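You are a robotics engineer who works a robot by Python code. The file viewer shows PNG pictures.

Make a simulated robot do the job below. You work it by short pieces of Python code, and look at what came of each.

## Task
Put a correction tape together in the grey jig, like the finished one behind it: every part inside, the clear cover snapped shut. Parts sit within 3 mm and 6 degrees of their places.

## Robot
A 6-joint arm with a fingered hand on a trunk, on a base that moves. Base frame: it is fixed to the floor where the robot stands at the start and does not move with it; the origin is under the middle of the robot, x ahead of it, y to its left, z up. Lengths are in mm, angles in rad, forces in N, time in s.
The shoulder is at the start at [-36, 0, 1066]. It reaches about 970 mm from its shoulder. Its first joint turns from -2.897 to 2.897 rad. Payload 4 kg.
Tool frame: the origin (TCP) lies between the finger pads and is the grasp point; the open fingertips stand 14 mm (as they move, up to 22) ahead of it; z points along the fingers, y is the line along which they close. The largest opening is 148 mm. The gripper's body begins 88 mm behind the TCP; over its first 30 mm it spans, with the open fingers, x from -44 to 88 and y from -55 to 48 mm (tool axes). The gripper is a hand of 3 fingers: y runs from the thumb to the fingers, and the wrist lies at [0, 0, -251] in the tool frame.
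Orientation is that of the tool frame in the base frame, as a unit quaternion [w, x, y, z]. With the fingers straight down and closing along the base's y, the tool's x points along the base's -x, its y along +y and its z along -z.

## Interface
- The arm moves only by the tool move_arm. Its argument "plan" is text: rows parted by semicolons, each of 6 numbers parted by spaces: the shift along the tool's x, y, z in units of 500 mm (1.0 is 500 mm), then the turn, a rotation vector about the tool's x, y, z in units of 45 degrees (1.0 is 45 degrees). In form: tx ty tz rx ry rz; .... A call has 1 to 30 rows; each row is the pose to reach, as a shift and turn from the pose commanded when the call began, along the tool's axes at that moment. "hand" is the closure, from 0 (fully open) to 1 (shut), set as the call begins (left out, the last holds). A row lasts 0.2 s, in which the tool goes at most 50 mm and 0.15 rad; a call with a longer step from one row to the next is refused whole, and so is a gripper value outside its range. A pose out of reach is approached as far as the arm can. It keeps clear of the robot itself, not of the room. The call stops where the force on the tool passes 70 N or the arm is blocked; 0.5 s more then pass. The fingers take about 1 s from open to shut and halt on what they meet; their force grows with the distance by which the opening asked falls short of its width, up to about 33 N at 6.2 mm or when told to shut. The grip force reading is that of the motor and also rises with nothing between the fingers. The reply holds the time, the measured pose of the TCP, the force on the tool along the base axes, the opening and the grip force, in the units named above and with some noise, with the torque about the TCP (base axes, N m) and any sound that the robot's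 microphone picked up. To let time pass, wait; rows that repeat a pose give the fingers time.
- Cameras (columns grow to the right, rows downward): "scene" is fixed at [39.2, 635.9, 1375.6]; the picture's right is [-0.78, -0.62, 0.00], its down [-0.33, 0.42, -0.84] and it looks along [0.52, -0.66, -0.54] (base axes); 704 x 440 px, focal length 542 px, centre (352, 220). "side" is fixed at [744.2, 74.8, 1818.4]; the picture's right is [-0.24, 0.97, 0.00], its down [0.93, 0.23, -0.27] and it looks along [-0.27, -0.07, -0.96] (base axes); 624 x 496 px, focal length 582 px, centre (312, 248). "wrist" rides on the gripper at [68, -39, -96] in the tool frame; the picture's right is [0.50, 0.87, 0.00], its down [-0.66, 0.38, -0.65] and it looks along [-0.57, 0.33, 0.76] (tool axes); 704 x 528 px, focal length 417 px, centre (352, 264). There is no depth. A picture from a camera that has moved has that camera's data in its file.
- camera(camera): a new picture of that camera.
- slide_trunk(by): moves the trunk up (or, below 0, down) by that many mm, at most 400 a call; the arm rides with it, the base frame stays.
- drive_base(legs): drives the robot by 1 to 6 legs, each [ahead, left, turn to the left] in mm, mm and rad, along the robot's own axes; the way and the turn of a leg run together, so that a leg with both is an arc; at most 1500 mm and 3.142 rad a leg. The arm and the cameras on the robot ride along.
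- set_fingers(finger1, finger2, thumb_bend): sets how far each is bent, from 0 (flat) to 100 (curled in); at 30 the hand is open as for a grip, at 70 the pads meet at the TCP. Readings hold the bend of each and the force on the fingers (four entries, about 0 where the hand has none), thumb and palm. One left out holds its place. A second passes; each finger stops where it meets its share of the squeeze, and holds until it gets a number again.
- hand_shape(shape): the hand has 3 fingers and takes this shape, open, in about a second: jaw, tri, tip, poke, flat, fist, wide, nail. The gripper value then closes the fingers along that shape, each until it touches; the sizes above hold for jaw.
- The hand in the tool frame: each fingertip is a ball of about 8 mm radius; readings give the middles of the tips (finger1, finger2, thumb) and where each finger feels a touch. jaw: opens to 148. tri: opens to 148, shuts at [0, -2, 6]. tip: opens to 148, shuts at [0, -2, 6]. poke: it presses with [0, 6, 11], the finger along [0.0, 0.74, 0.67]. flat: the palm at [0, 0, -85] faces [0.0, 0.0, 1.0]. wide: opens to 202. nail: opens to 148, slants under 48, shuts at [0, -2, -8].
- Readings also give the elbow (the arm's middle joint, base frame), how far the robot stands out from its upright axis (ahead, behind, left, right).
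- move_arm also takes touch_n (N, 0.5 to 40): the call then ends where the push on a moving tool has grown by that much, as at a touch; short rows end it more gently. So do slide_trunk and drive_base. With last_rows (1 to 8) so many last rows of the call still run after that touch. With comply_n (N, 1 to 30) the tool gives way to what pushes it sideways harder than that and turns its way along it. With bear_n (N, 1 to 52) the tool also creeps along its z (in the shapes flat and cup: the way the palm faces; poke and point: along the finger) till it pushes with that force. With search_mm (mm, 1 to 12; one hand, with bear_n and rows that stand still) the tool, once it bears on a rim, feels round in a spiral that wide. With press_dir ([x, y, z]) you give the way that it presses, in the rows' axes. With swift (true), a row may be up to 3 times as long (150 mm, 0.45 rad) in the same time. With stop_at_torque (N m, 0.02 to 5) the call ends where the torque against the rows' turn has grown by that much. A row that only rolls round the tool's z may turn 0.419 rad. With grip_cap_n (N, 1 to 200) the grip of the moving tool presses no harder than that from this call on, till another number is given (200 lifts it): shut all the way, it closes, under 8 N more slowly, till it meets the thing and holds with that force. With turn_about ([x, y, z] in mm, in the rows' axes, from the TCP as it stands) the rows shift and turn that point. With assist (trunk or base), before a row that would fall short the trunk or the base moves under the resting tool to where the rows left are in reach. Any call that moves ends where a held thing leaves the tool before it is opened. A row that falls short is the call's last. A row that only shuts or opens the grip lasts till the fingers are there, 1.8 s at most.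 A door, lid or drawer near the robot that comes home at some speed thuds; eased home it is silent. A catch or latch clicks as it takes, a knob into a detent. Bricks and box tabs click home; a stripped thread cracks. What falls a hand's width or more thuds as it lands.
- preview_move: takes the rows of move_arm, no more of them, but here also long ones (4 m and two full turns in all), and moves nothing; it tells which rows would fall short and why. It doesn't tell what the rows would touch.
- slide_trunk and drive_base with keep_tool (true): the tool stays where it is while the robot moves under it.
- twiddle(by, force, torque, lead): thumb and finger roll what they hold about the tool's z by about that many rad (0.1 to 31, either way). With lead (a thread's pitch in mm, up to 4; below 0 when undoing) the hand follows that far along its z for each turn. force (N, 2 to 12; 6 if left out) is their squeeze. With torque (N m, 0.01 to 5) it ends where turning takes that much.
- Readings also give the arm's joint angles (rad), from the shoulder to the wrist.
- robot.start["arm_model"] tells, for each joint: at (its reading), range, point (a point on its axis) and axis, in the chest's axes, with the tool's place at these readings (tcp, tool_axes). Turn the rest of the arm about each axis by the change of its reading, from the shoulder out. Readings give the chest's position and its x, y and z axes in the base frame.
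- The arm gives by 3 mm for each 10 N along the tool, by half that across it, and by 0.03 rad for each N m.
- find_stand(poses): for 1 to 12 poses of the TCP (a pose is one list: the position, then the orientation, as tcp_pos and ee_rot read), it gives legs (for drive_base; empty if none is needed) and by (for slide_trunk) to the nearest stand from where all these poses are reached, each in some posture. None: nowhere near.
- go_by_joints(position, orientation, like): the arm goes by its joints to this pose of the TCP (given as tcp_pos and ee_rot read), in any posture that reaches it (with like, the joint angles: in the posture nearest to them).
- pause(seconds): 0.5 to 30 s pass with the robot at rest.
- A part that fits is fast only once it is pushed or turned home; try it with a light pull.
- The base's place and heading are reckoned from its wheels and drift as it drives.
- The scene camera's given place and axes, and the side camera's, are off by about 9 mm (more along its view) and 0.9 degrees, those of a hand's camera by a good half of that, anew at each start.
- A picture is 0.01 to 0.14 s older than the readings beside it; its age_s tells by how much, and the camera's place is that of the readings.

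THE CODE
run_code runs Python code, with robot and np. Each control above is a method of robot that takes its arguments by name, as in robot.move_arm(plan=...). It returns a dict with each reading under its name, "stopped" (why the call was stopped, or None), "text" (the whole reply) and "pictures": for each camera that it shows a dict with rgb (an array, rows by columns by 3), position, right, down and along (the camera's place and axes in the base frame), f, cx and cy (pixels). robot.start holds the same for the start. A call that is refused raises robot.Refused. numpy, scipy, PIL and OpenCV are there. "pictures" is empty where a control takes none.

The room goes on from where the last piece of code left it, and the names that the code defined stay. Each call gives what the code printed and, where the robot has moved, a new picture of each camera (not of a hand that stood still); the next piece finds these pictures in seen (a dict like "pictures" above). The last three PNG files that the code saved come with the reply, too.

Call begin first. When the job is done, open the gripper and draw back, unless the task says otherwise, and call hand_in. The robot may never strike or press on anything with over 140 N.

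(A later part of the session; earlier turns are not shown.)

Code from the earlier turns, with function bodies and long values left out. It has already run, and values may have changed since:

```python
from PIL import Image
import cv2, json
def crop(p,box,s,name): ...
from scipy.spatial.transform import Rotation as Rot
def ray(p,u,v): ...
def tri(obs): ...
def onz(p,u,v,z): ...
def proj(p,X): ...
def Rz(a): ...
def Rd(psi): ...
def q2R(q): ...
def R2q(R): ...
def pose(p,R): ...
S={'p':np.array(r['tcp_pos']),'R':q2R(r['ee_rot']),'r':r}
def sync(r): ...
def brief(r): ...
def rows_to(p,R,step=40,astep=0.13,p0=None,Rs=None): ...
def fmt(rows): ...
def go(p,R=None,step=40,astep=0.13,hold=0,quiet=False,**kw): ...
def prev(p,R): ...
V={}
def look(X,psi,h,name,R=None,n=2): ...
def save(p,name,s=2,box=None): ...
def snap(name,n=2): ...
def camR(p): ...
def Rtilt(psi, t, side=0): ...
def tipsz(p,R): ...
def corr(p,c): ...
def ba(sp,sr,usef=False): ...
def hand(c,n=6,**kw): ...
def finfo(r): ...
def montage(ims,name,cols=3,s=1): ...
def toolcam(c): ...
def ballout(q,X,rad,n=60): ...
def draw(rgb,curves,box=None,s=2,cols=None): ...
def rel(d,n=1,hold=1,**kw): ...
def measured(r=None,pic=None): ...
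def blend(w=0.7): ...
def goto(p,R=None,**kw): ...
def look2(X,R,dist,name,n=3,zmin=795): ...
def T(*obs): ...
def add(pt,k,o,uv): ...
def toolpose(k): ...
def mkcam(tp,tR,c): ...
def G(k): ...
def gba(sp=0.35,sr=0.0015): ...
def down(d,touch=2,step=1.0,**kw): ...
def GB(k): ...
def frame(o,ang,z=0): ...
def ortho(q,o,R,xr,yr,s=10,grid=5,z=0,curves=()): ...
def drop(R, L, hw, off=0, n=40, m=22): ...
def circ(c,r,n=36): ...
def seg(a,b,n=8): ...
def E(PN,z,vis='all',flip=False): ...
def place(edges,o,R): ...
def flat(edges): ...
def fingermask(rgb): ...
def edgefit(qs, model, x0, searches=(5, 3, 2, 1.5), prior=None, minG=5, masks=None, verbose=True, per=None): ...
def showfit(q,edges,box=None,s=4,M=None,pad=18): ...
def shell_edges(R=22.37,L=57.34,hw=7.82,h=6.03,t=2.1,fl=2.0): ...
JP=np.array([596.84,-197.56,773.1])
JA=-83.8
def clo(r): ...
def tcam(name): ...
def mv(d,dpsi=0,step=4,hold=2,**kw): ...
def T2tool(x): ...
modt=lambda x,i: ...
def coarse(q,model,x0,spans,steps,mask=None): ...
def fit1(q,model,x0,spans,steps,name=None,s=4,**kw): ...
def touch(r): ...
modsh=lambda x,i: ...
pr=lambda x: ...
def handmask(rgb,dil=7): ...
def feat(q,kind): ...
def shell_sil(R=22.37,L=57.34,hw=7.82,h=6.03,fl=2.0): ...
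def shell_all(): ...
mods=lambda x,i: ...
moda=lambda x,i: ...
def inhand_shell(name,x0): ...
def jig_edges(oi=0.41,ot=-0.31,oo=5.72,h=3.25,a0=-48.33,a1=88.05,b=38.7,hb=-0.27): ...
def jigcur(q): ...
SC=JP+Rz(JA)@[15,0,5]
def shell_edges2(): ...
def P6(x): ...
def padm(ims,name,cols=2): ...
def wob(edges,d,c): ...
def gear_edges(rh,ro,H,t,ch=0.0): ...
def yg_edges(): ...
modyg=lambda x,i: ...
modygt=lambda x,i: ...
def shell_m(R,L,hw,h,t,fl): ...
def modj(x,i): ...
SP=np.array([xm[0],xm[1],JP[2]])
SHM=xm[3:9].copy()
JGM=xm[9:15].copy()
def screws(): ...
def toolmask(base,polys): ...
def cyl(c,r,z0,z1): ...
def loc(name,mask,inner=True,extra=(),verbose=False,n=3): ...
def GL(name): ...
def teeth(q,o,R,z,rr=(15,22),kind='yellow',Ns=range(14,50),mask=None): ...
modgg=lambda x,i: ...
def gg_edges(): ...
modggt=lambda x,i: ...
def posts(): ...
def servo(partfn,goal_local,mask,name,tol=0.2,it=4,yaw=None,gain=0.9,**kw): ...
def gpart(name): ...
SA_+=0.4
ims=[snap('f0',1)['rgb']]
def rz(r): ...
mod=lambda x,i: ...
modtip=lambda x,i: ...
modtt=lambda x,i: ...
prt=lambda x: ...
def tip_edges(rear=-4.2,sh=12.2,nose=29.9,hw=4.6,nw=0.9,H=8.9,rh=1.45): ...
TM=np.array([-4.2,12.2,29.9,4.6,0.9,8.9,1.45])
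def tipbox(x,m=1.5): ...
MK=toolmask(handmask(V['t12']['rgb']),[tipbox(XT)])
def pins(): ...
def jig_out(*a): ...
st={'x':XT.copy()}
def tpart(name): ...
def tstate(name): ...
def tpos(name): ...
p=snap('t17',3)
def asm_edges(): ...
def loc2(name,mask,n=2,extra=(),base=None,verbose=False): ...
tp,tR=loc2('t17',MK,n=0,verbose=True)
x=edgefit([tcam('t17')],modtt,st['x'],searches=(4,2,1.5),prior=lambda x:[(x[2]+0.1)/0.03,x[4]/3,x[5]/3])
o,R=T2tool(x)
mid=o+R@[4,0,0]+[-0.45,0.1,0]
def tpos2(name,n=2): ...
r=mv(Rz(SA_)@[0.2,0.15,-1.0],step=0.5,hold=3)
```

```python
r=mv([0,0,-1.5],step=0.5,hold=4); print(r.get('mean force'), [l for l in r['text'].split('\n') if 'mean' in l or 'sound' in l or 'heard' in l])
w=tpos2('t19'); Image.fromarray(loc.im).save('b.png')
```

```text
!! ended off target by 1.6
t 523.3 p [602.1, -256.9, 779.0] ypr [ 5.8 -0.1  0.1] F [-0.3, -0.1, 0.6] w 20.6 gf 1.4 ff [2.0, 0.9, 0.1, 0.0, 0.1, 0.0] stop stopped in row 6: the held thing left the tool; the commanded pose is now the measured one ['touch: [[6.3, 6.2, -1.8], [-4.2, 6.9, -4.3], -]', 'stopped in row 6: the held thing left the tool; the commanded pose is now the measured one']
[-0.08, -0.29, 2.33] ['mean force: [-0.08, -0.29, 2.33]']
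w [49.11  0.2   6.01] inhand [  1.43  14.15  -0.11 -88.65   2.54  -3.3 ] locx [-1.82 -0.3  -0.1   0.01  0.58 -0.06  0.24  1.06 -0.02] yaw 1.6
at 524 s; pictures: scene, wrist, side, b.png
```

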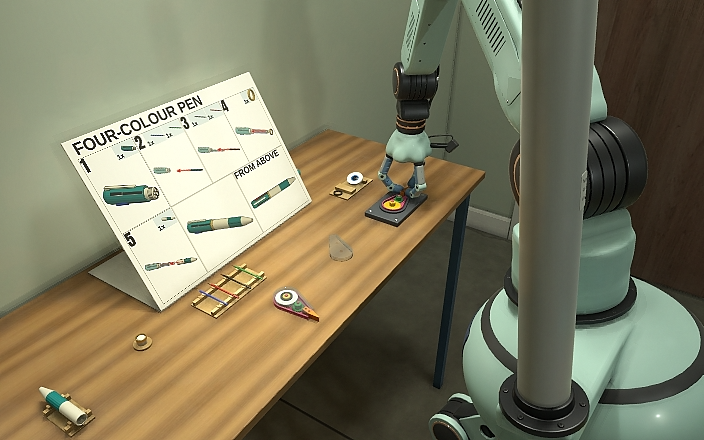

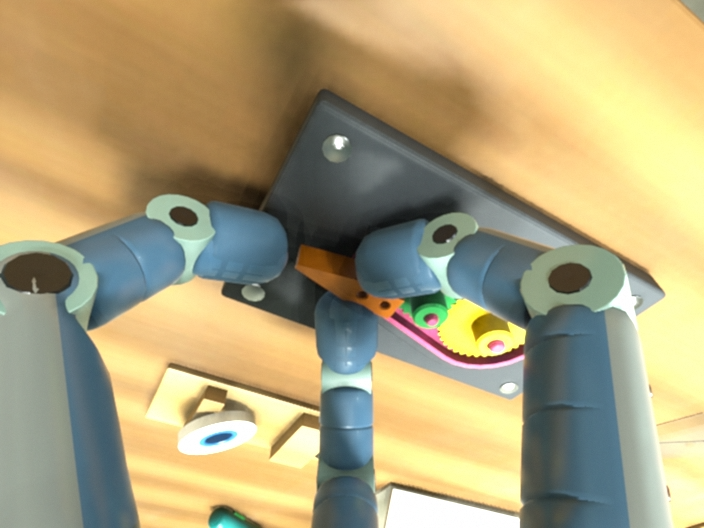

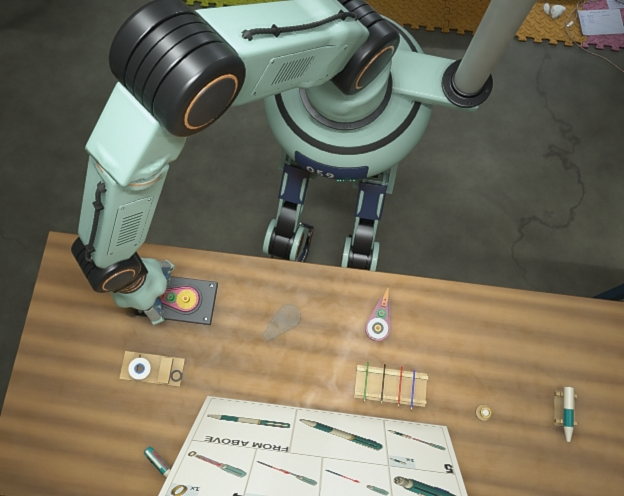

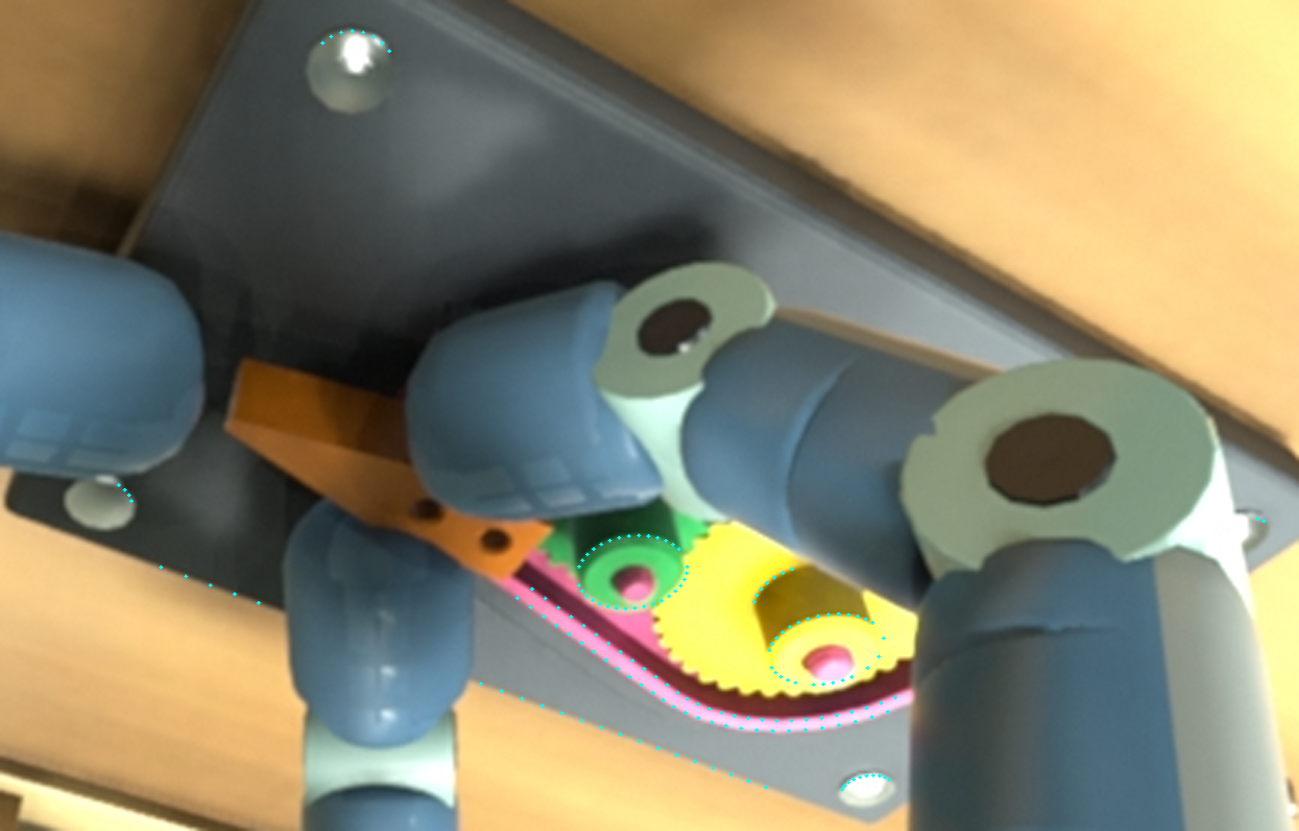

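```python
r=hand(clo(26),n=6); brief(r); print(r['fingertips'],r['shape'])
snap('t20',1)
r=mv([0,0,30],step=5,hold=2)
p=snap('t21',3)
a=draw(V['t20']['rgb'],[],(250,180,550,400),3); b=draw(V['t21']['rgb'],[],(230,120,530,340),3)
Image.fromarray(np.hstack([a,b])).save('a.png')
```

```text
t 529.6 p [603.1, -257.2, 780.3] ypr [ 5.8 -0.2 -0. ] F [0.7, -2.4, 1.4] w 19.0 gf 0.0 ff [0.0, 0.0, 0.0, 0.1, 3.6, 0.0] stop None ['touch: [-, -, [0.5, -16.0, -1.7]]']
[[14.5, 7.8, -7.3], [-12.6, 7.6, -8.3], [0.0, -19.7, -7.7]] nail
t 531.9 p [605.1, -256.6, 810.3] ypr [ 5.8 -0.2 -0. ] F [-0.3, 0.1, -0.1] w 35.4 gf 0.0 ff [0.0, 0.0, 0.1, 0.0, 0.2, 0.0] stop None []
at 532 s; pictures: scene, wrist, side, a.png
```

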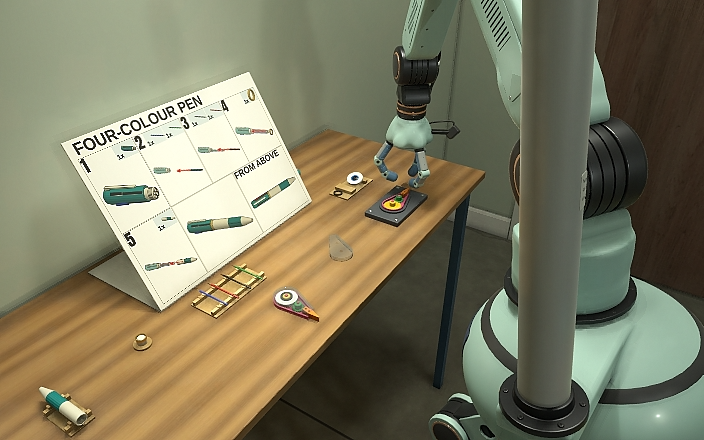

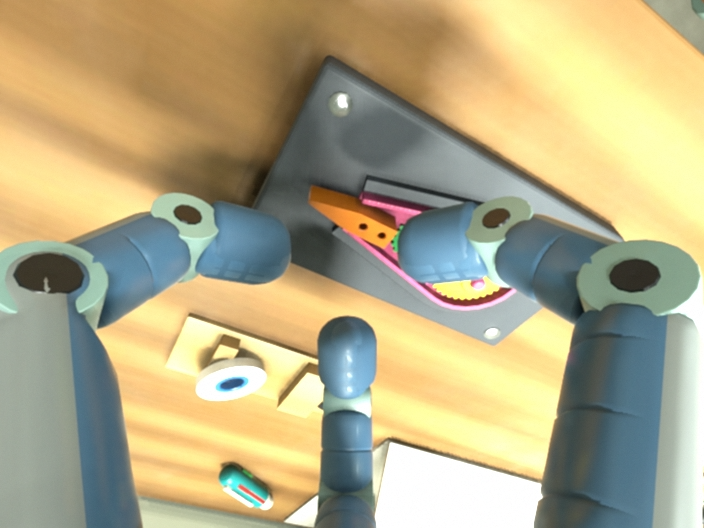

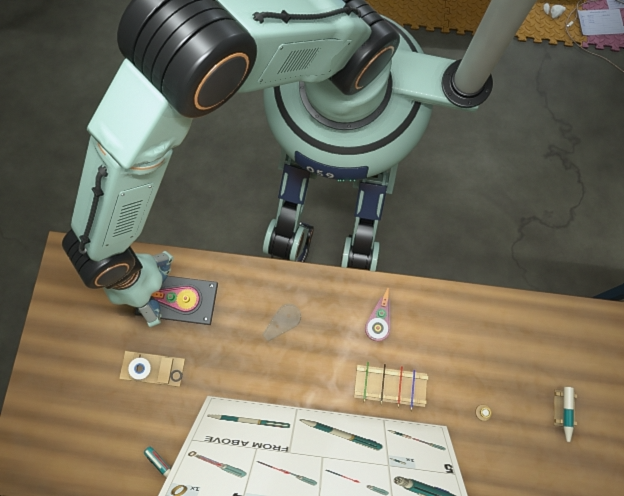

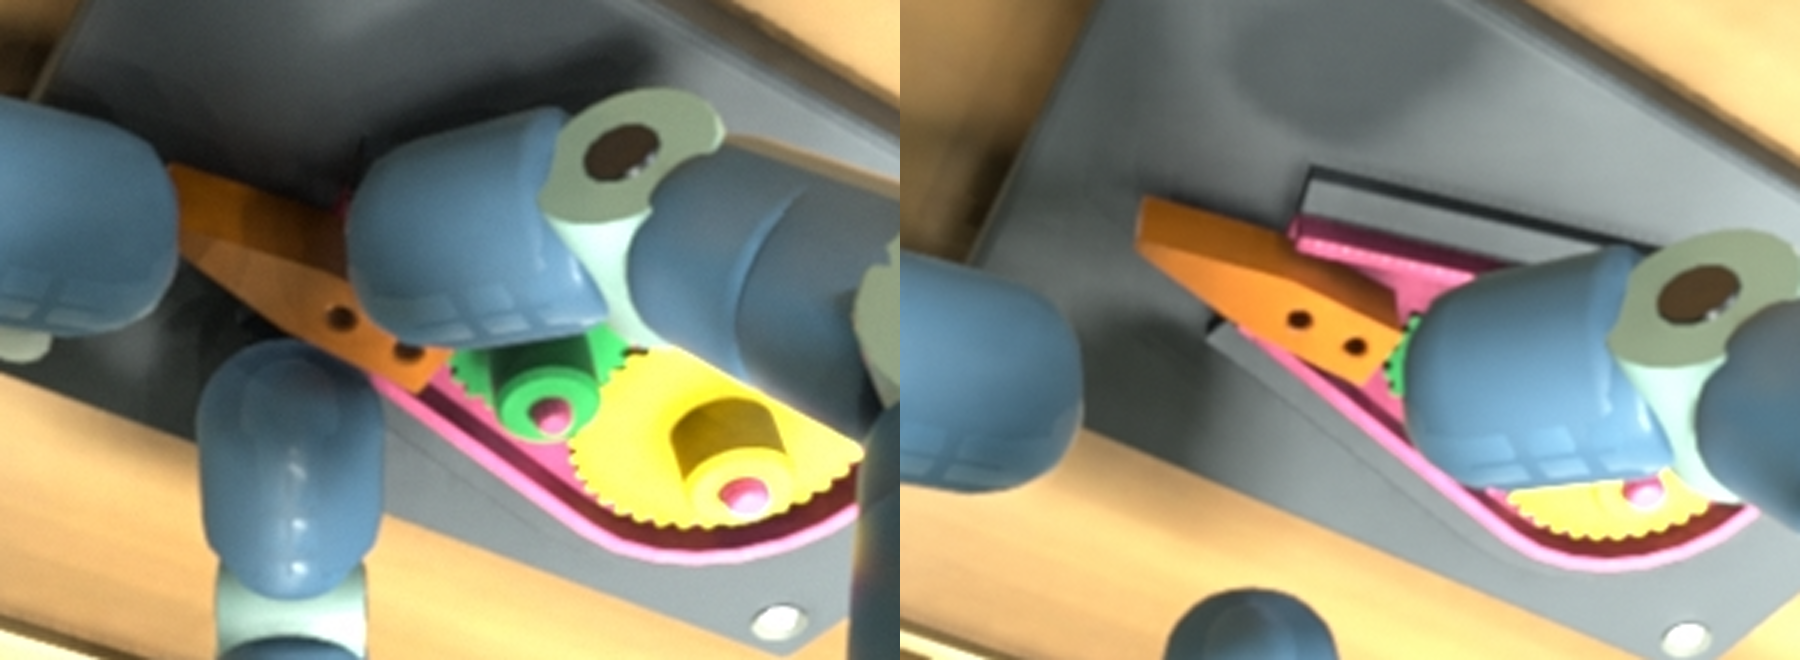

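```python
mv([0,0,25],step=10,hold=0,quiet=True)
r=hand(0.0,n=5)
print(SC)
tipc=SP+Rz(SA_)@[45,0,6]
look2(tipc,Rd(6),25,'u1',zmin=800)
look2(tipc,Rd(-60),25,'u2',zmin=800)
look2(tipc,Rd(-150),25,'u3',zmin=800)
ims=[]
for k in ('u1','u2','u3'):
    uv=proj(G(k),tipc[None])[0].astype(int); ims.append(draw(V[k]['rgb'],[],(uv[0]-150,uv[1]-110,uv[0]+150,uv[1]+110),3))
Image.fromarray(np.vstack([np.hstack(ims[:2]),np.hstack([ims[2],ims[2]*0])])).save('a.png')
```

```text
[ 598.46 -212.47  778.1 ]
Traceback (most recent call last):
  File "code83", line 6, in <module>
    look2(tipc,Rd(6),25,'u1',zmin=800)
    ~~~~~^^^^^^^^^^^^^^^^^^^^^^^^^^^^^
  File "code18", line 22, in look2
    z=tipsz(p,R); assert min(z)>zmin,z
                         ^^^^^^^^^^^
AssertionError: [np.float64(780.6), np.float64(780.1), np.float64(781.3)]
at 535 s; pictures: scene, wrist, side
```

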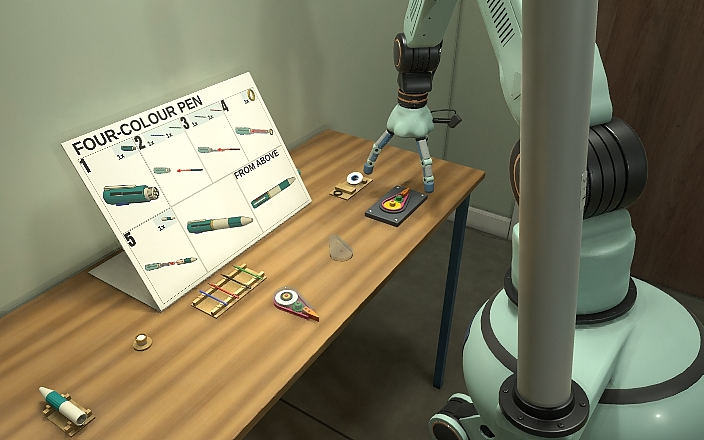

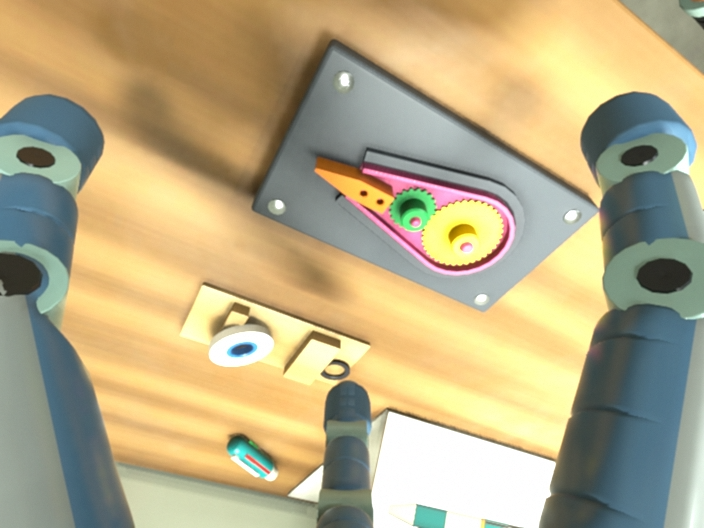

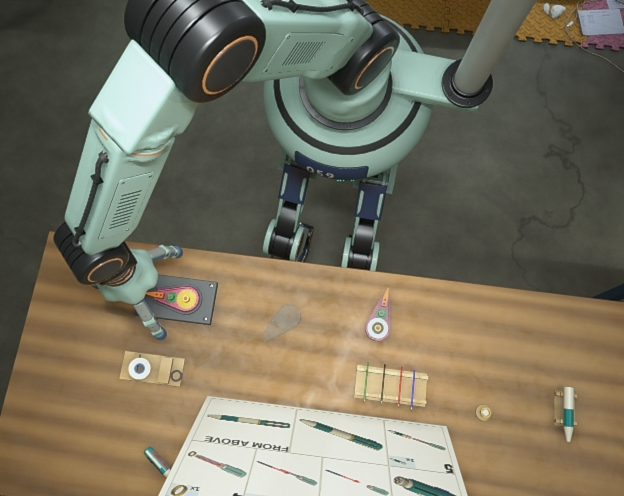

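```python
look2(tipc,Rd(6),45,'u1',zmin=794)
look2(tipc,Rd(-90),45,'u2',zmin=794)
look2(tipc,Rd(-200),45,'u3',zmin=794)
ims=[]
for k in ('u1','u2','u3'):
    uv=proj(G(k),tipc[None])[0].astype(int); ims.append(draw(V[k]['rgb'],[],(uv[0]-150,uv[1]-110,uv[0]+150,uv[1]+110),3))
Image.fromarray(np.vstack([np.hstack(ims[:2]),np.hstack([ims[2],ims[2]*0])])).save('a.png')
```

```text
t 536.5 p [583.2, -260.8, 811.9] ypr [ 6.2  0.2 -0.2] F [-0.3, -0.7, 1.1] w 146.9 gf 0.2 ff [0.0, 0.0, 0.0, 0.0, 0.0, 0.0] stop None []
t 540.3 p [587.6, -223.9, 809.6] ypr [-90.2  -0.1  -0.1] F [-0.1, -0.6, -0.5] w 146.9 gf 0.0 ff [0.0, 0.1, 0.0, 0.0, 0.0, 0.1] stop None []
t 544.5 p [625.4, -236.6, 811.6] ypr [160.3  -0.2   0. ] F [0.7, -0.8, -0.2] w 146.9 gf 0.1 ff [0.0, 0.0, 0.0, 0.0, 0.1, 0.1] stop None []
at 545 s; pictures: scene, wrist, side, a.png
```

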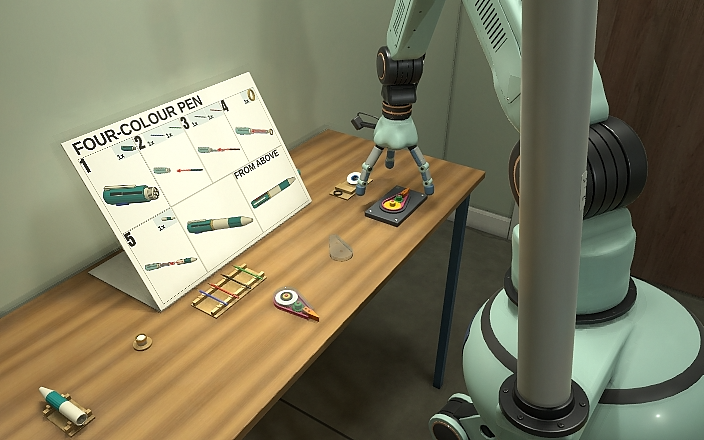

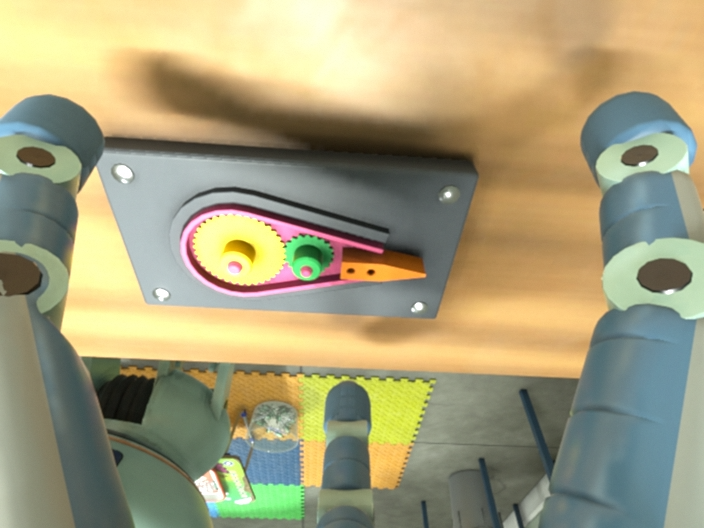

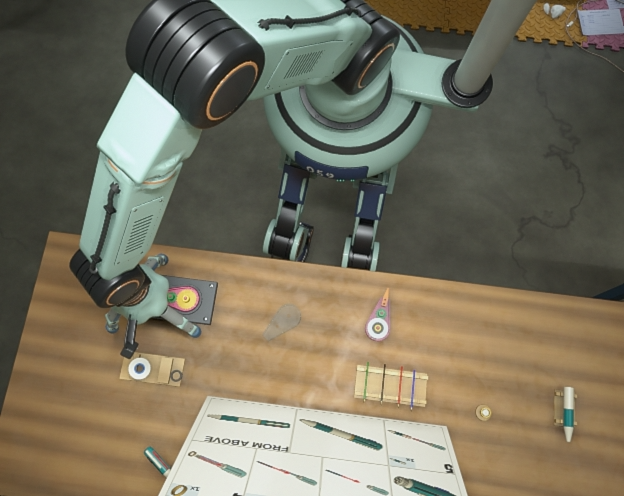

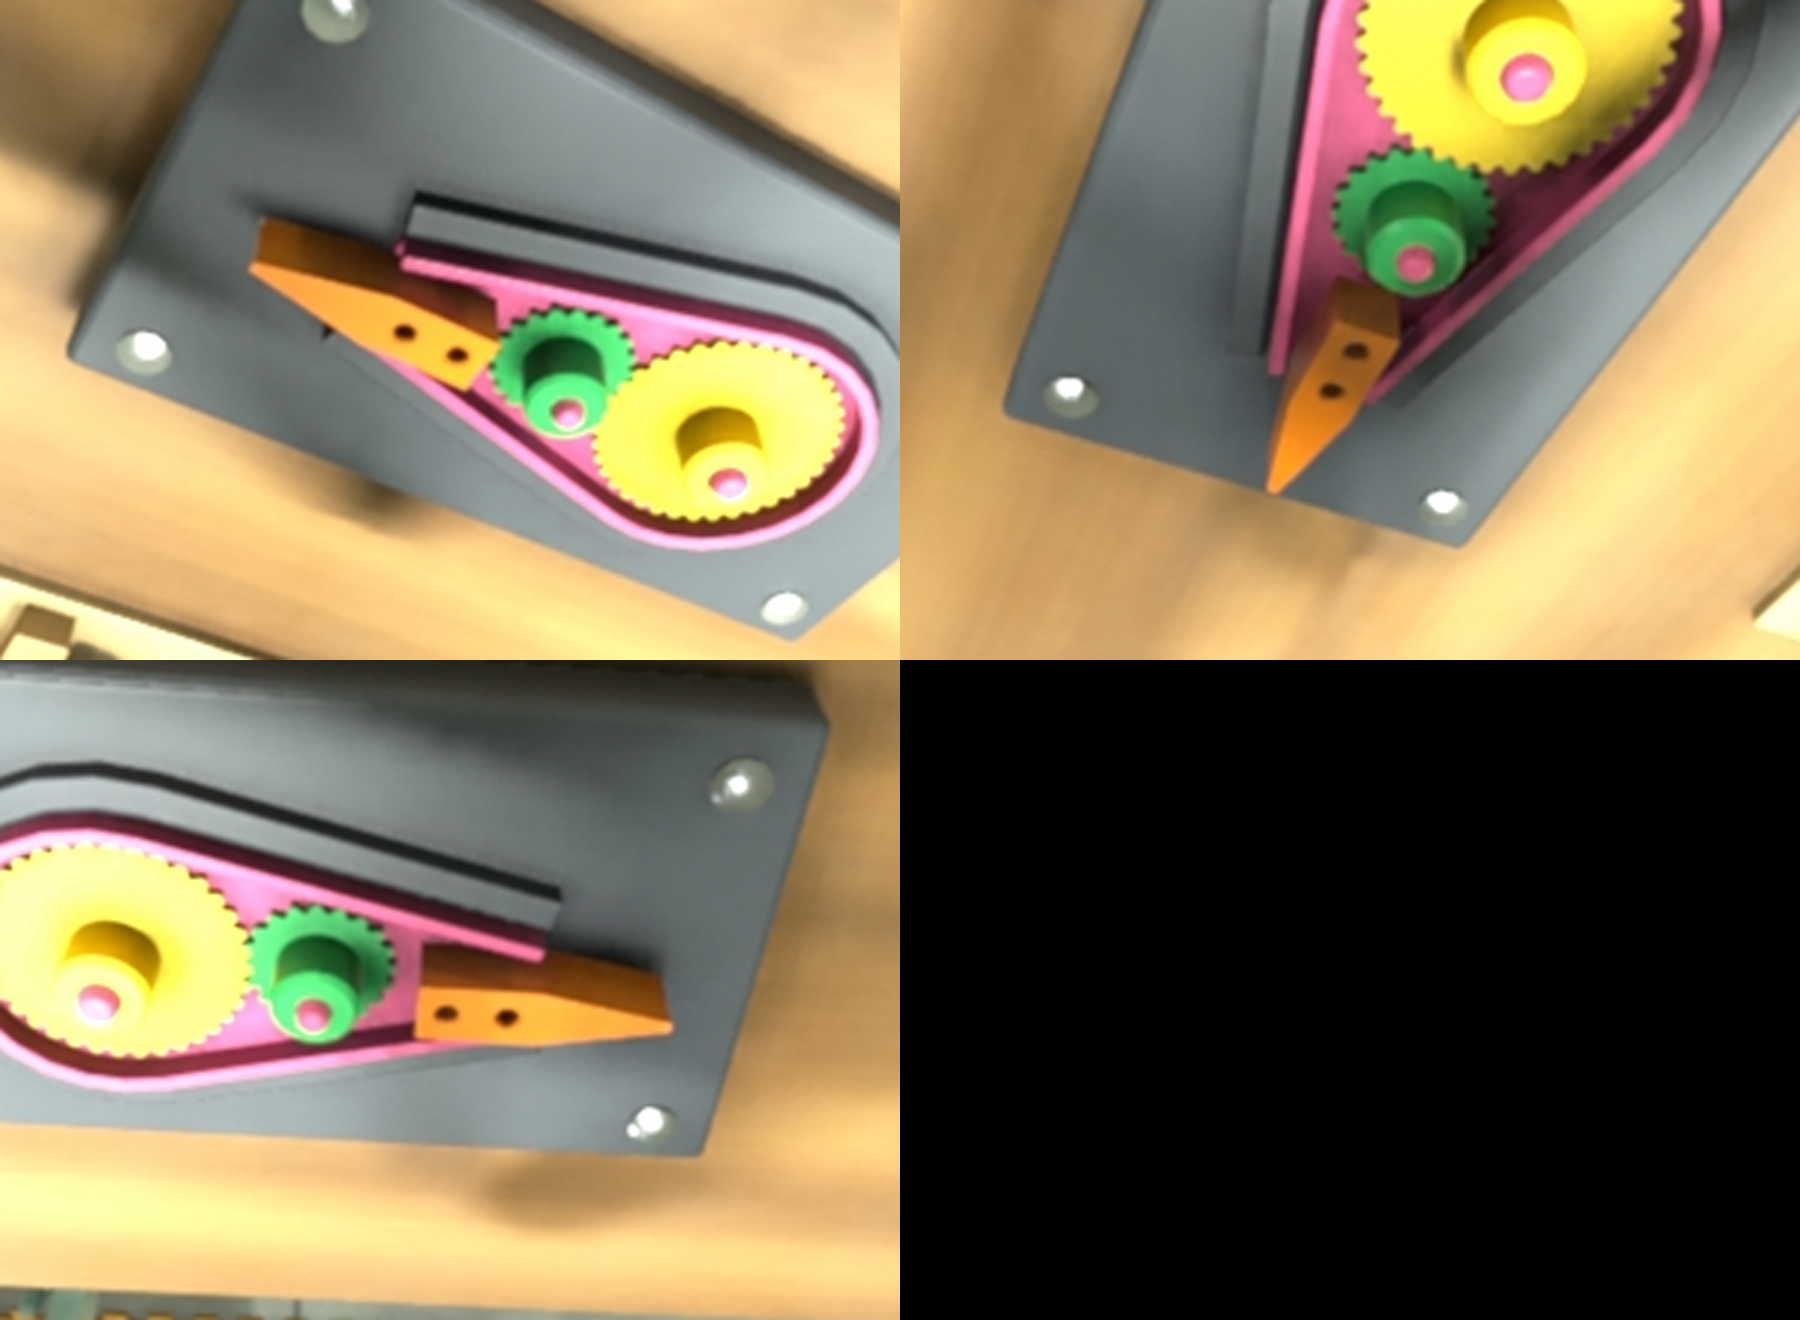

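```python
NM=np.zeros((528,704),np.uint8)
qs=[];Ss=[]
for k in ('u1','u2','u3'):
    loc2(k,fingermask(V[k]['rgb'])*0,n=0,verbose=True); qs.append(GL(k)); Ss.append(loc.S); print(loc.S)
def mt(x,i):
    o,a=Ss[i]; R=Rz(a)@Rot.from_euler('ZYX',x[3:6],degrees=True).as_matrix(); return place(tip_edges(*TM),o+Rz(a)@x[:3],R)
x=edgefit(qs,mt,[45.85,0,2.5,0,0,0],searches=(4,2,1.5),masks=[NM]*3)
Image.fromarray(montage([showfit(qs[i],mt(x,i),M=edgefit.M[i],s=6) for i in range(3)]) if False else np.hstack([cv2.copyMakeBorder(im,0,900-im.shape[0],0,0,0) for im in [showfit(qs[i],mt(x,i),M=edgefit.M[i],s=5) for i in range(3)]])).save('a.png')
```

```text
fit [-0.95 -0.86  0.08  0.04  0.03  0.04  0.05  1.36  0.07] n [342] medres 0.29 px
(array([ 596.83, -197.03,  773.1 ]), np.float64(-83.7701321385947))
fit [ 0.28  1.27 -0.25 -0.76  0.47 -0.23  0.03  0.42 -0.07] n [255] medres 0.32 px
(array([ 596.81, -197.97,  773.1 ]), np.float64(-83.9102337042992))
fit [-0.   -0.45 -0.18 -0.01  0.03  0.03  0.12  1.31  0.09] n [363] medres 0.12 px
(array([ 596.9 , -197.08,  773.1 ]), np.float64(-83.75013154482687))
fit [45.29 -0.09  2.43 -0.26 -0.46 -0.37] n [115, 112, 119] medres 0.29 px
at 545 s; pictures: a.png
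```

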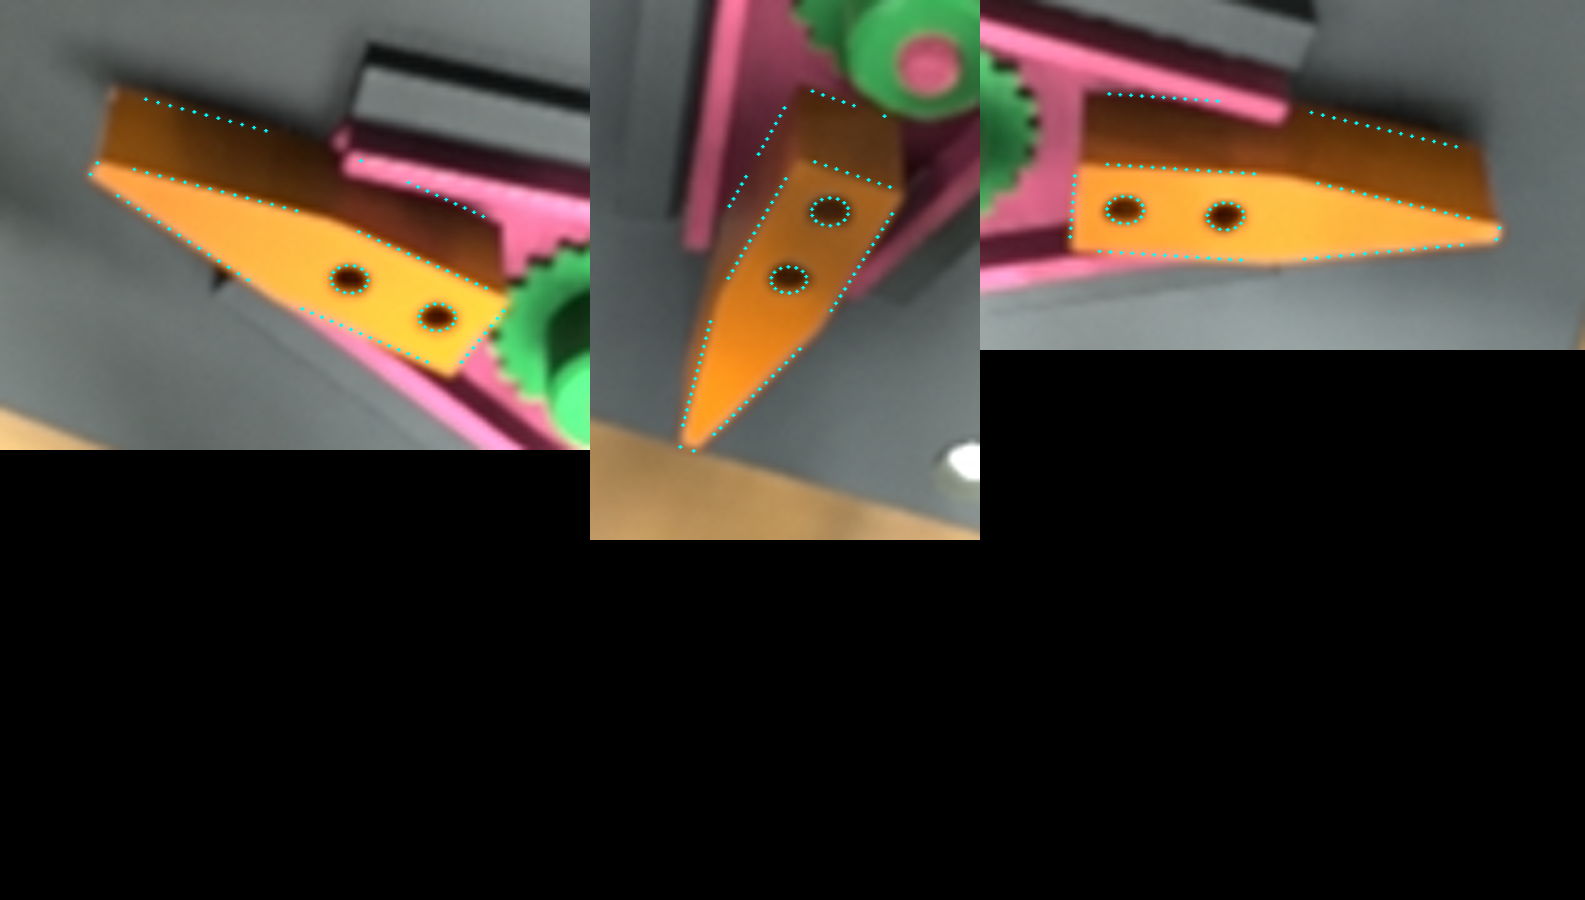

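```python
SP=np.array([596.87,-197.06,773.1]); SA_=-83.77
print(list(V.keys()))
RC=np.array([734.9,-241.6,774])
print(S['p'])
```

```text
['jig0', 'jig1', 'jig2', 'jig3', 'jig4', 'jig5', 'jig6', 'jig7', 'jaw0.30', 'jaw0.55', 'jaw0.70', 'jaw0.80', 'jaw0.90', 'jaw1.00', 'tip0.30', 'tip0.55', 'tip0.70', 'tip0.80', 'tip0.90', 'tip1.00', 'nail0.30', 'nail0.55', 'nail0.70', 'nail0.80', 'nail0.90', 'nail1.00', 's0', 's1', 's2', 'sh_after', 'h0', 'h1', 'h2', 't0', 't1', 't2', 'g0', 'g1', 'g2', 'c0', 'c1', 'c2', 'r0', 'r1', 'r2', 'y0', 'y1', 'y2', 'y3', 'h3', 'h4', 'h5', 'h6', 'h7', 'h8', 'h9', 'h10', 'h11', 'h12', 'h13', 'h14', 'h15', 'h16', 'h17', 'h18', 'h19', 'j3', 'j0', 'j1', 'j2', 'n0', 'y4', 'y5', 'y6', 'y7', 'y8', 'y9', 'y10', 'y11', 'k0', 'k1', 'g3', 'g5', 'g7', 'g8', 'g9', 'g10', 'g11', 'g12', 'g13', 'k2', 'k3', 'f0', 'f1', 'f2', 'f3', 't3', 't4', 't5', 't6', 't7', 't8', 't9', 't10', 't11', 't12', 't13', 't14', 't15', 't16', 't17', 't18', 't19', 't20', 't21', 'u1', 'u2', 'u3']
[ 625.06 -236.66  810.68]
at 545 s; pictures: none, as the robot has not moved
```

```python
def cropat(k,X,w=110,h=80,s=4,cam=None):
    q=(cam or G)(k); uv=proj(q,np.array(X,float)[None])[0].astype(int); uv[0]=np.clip(uv[0],w,704-w); uv[1]=np.clip(uv[1],h,528-h)
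    return draw(V[k]['rgb'],[],(uv[0]-w,uv[1]-h,uv[0]+w,uv[1]+h),s)
def grid(ims,nc=2):
    h=max(i.shape[0] for i in ims); w=max(i.shape[1] for i in ims)
    ims=[cv2.copyMakeBorder(i,0,h-i.shape[0],0,w-i.shape[1],0) for i in ims]
    while len(ims)%nc: ims.append(ims[0]*0)
    return np.vstack([np.hstack(ims[i:i+nc]) for i in range(0,len(ims),nc)])
Image.fromarray(grid([cropat(k,[572,153,770]) for k in ('s0','s1','s2')])).save('a.png')
Image.fromarray(grid([cropat(k,[733,-215,770],w=150,h=110,s=3) for k in ('r0','r1','r2')])).save('b.png')
```

```text
at 545 s; pictures: a.png, b.png
```

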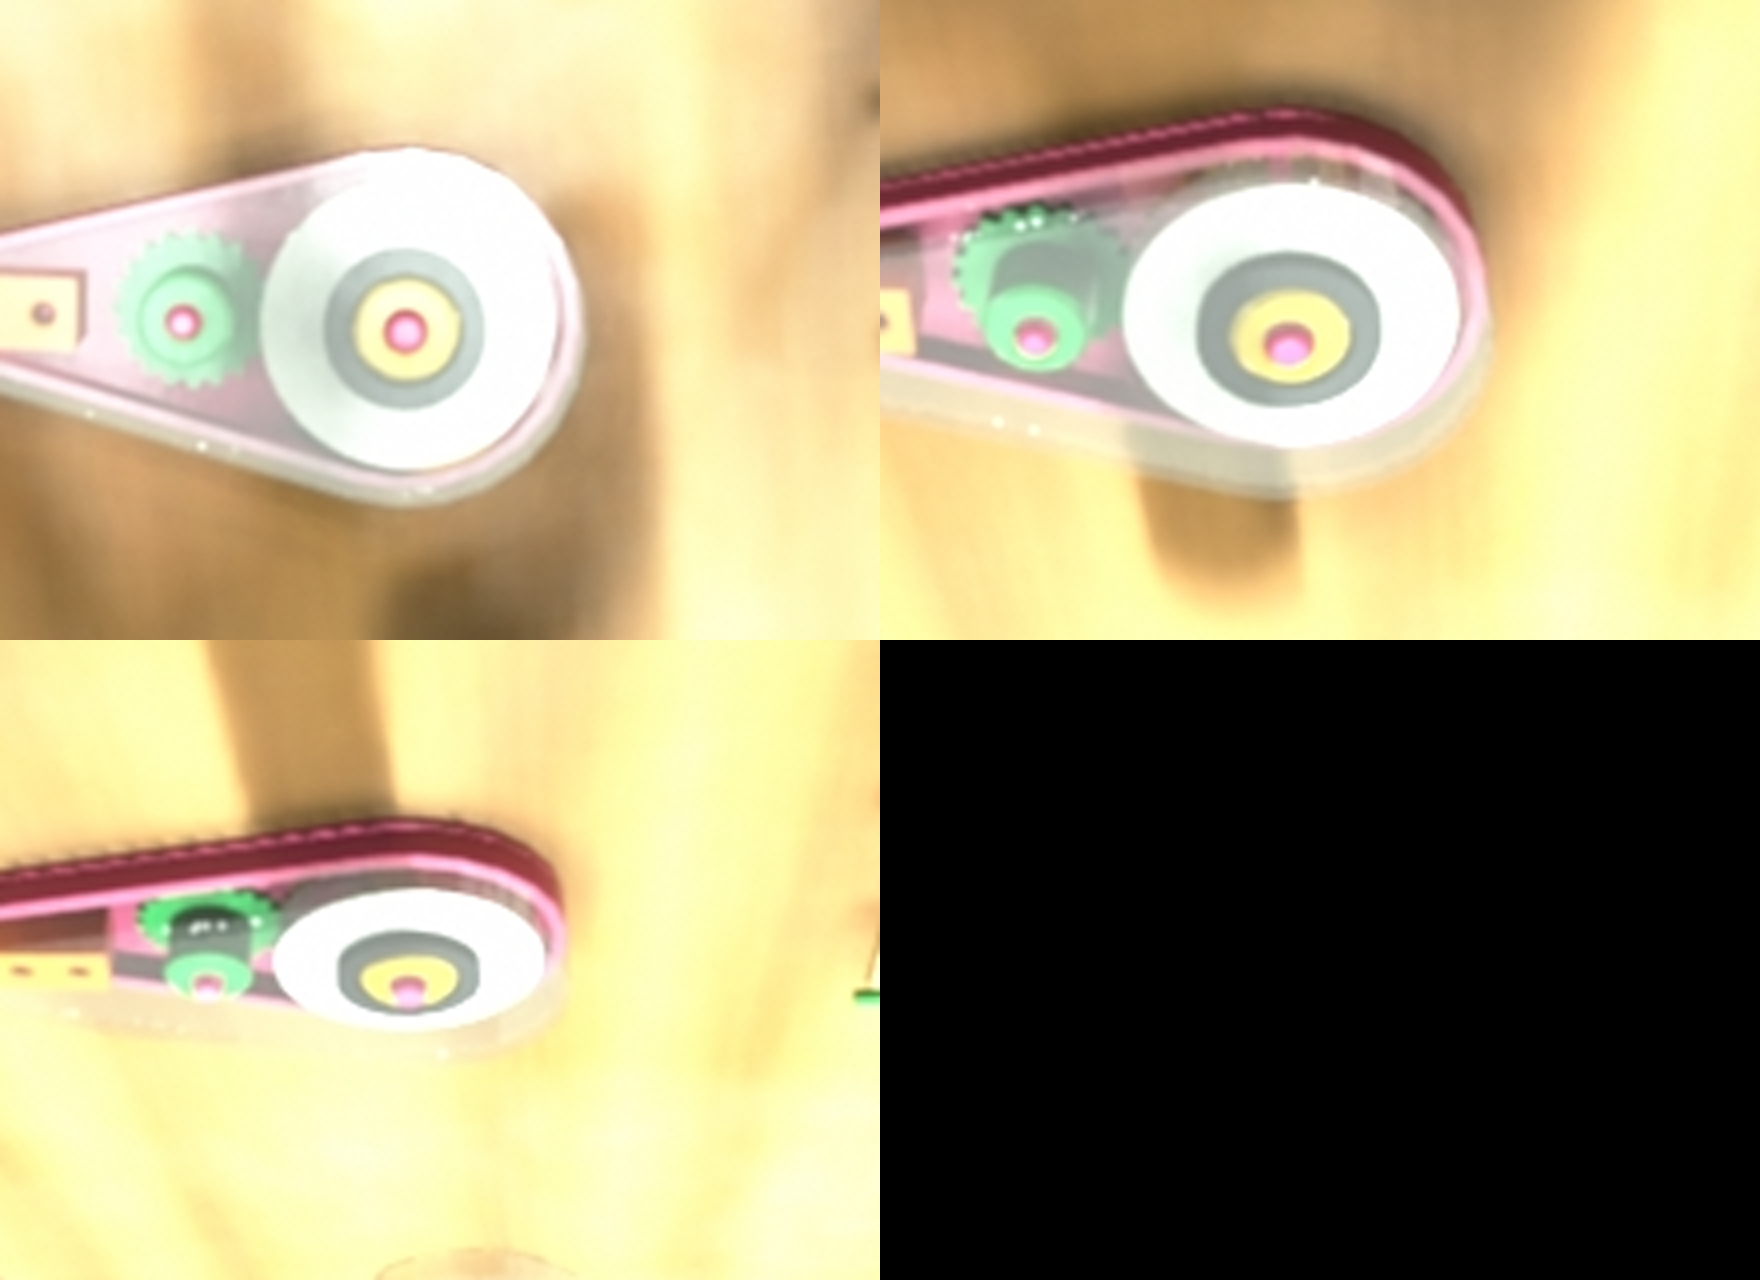

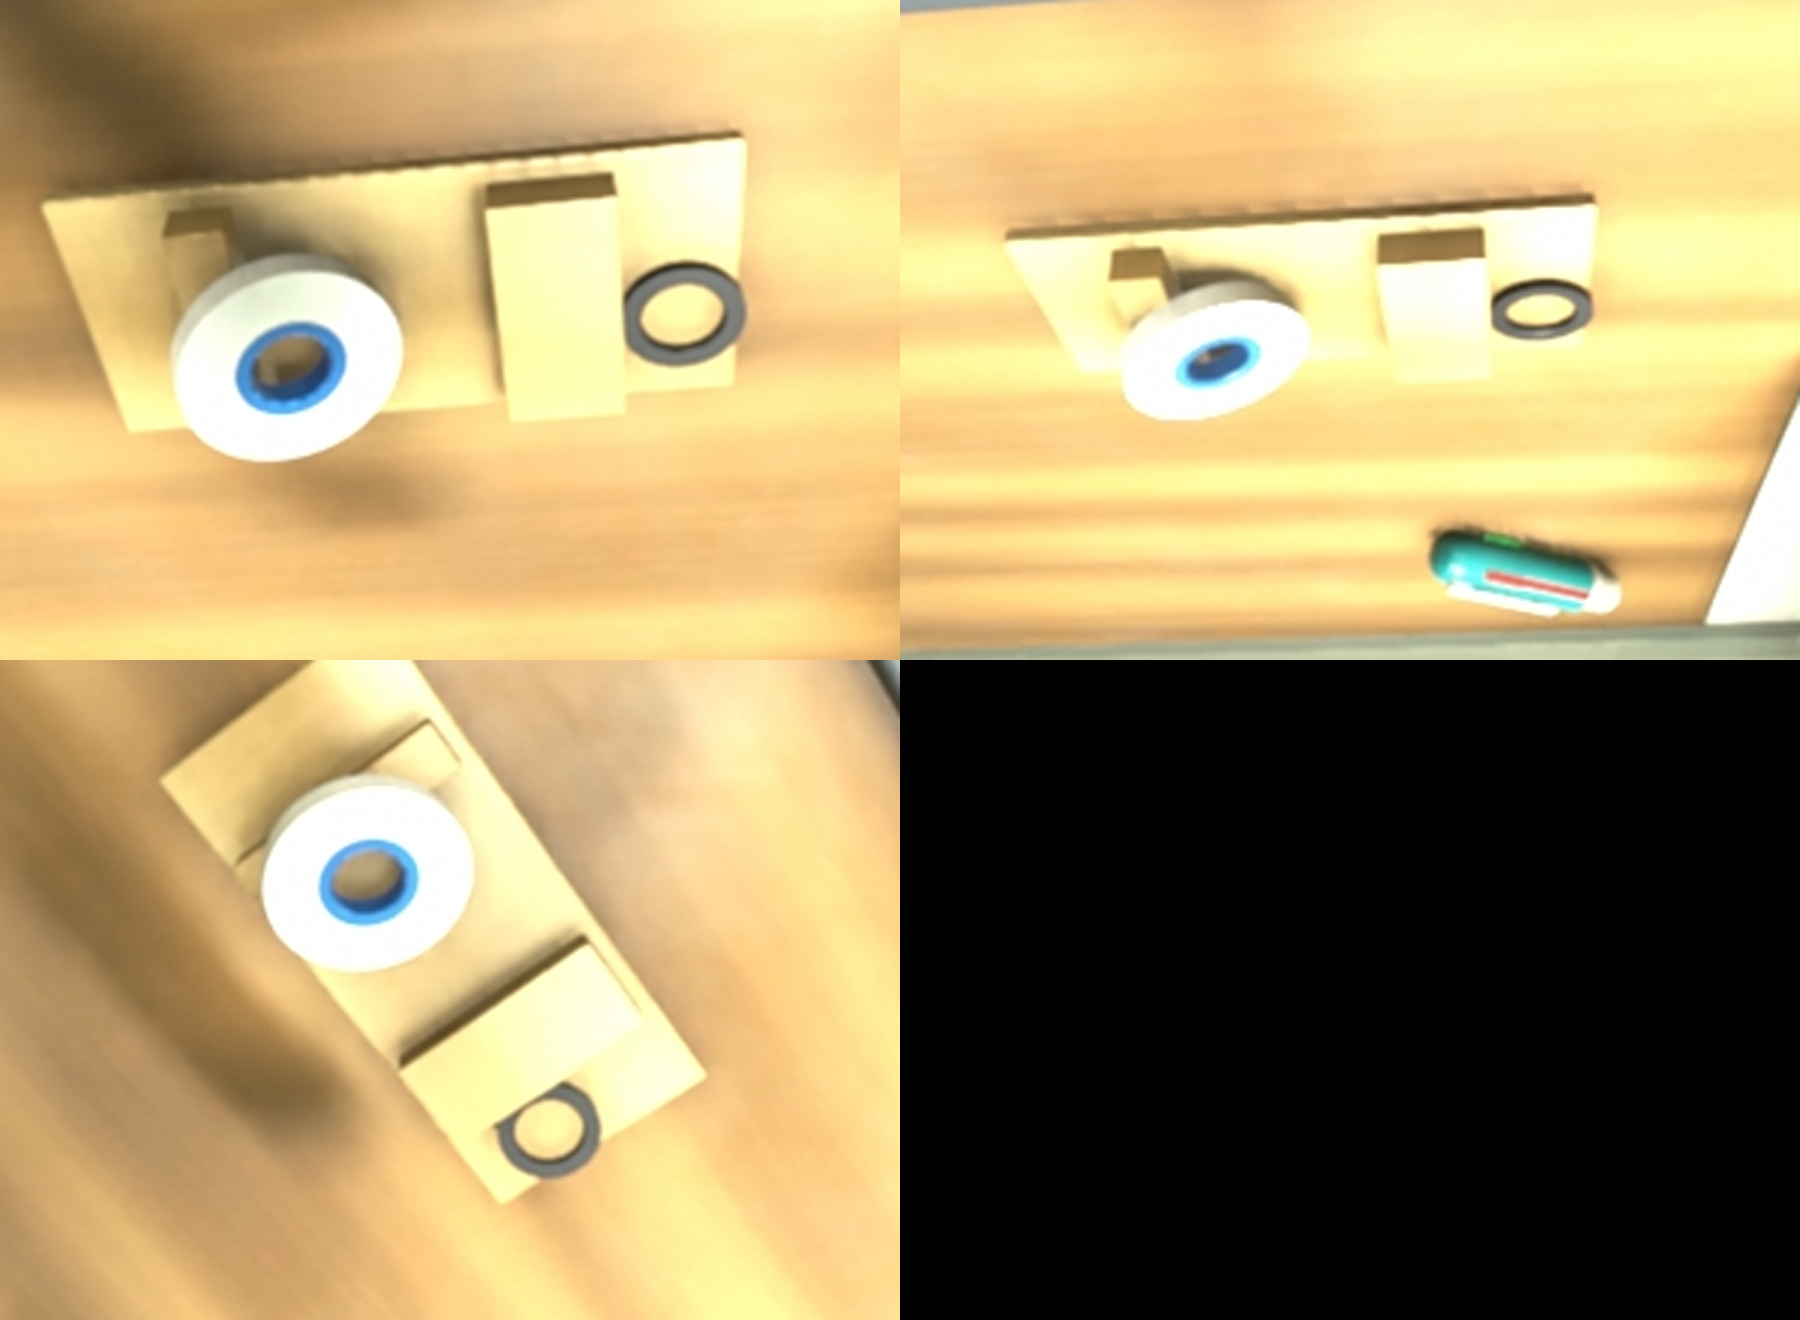

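```python
mv([0,0,15],step=15,hold=0,quiet=True)
look2(RC,Rd(-200),60,'r3',zmin=794)
look2(RC,Rd(-110),55,'r4',zmin=794)
look2(RC,Rd(-15),55,'r5',zmin=794)
Image.fromarray(grid([cropat(k,[733,-225,770],w=150,h=110,s=3) for k in ('r3','r4','r5')])).save('a.png')
```

```text
t 547.5 p [767.6, -234.0, 816.1] ypr [160.2  -0.   -0.1] F [-0.2, -0.4, -0.7] w 146.9 gf 0.2 ff [0.0, 0.0, 0.1, 0.0, 0.0, 0.1] stop None []
t 551.3 p [726.1, -213.4, 811.9] ypr [-110.4    0.2   -0.1] F [0.2, -0.3, -0.3] w 146.9 gf 0.1 ff [0.0, 0.0, 0.0, 0.0, 0.0, 0.1] stop None []
t 555.1 p [704.2, -251.4, 812.9] ypr [-15.3  -0.   -0.3] F [0.0, -0.3, -0.4] w 146.9 gf 0.1 ff [0.0, 0.1, 0.0, 0.0, 0.1, 0.0] stop None []
at 555 s; pictures: scene, wrist, side, a.png
```

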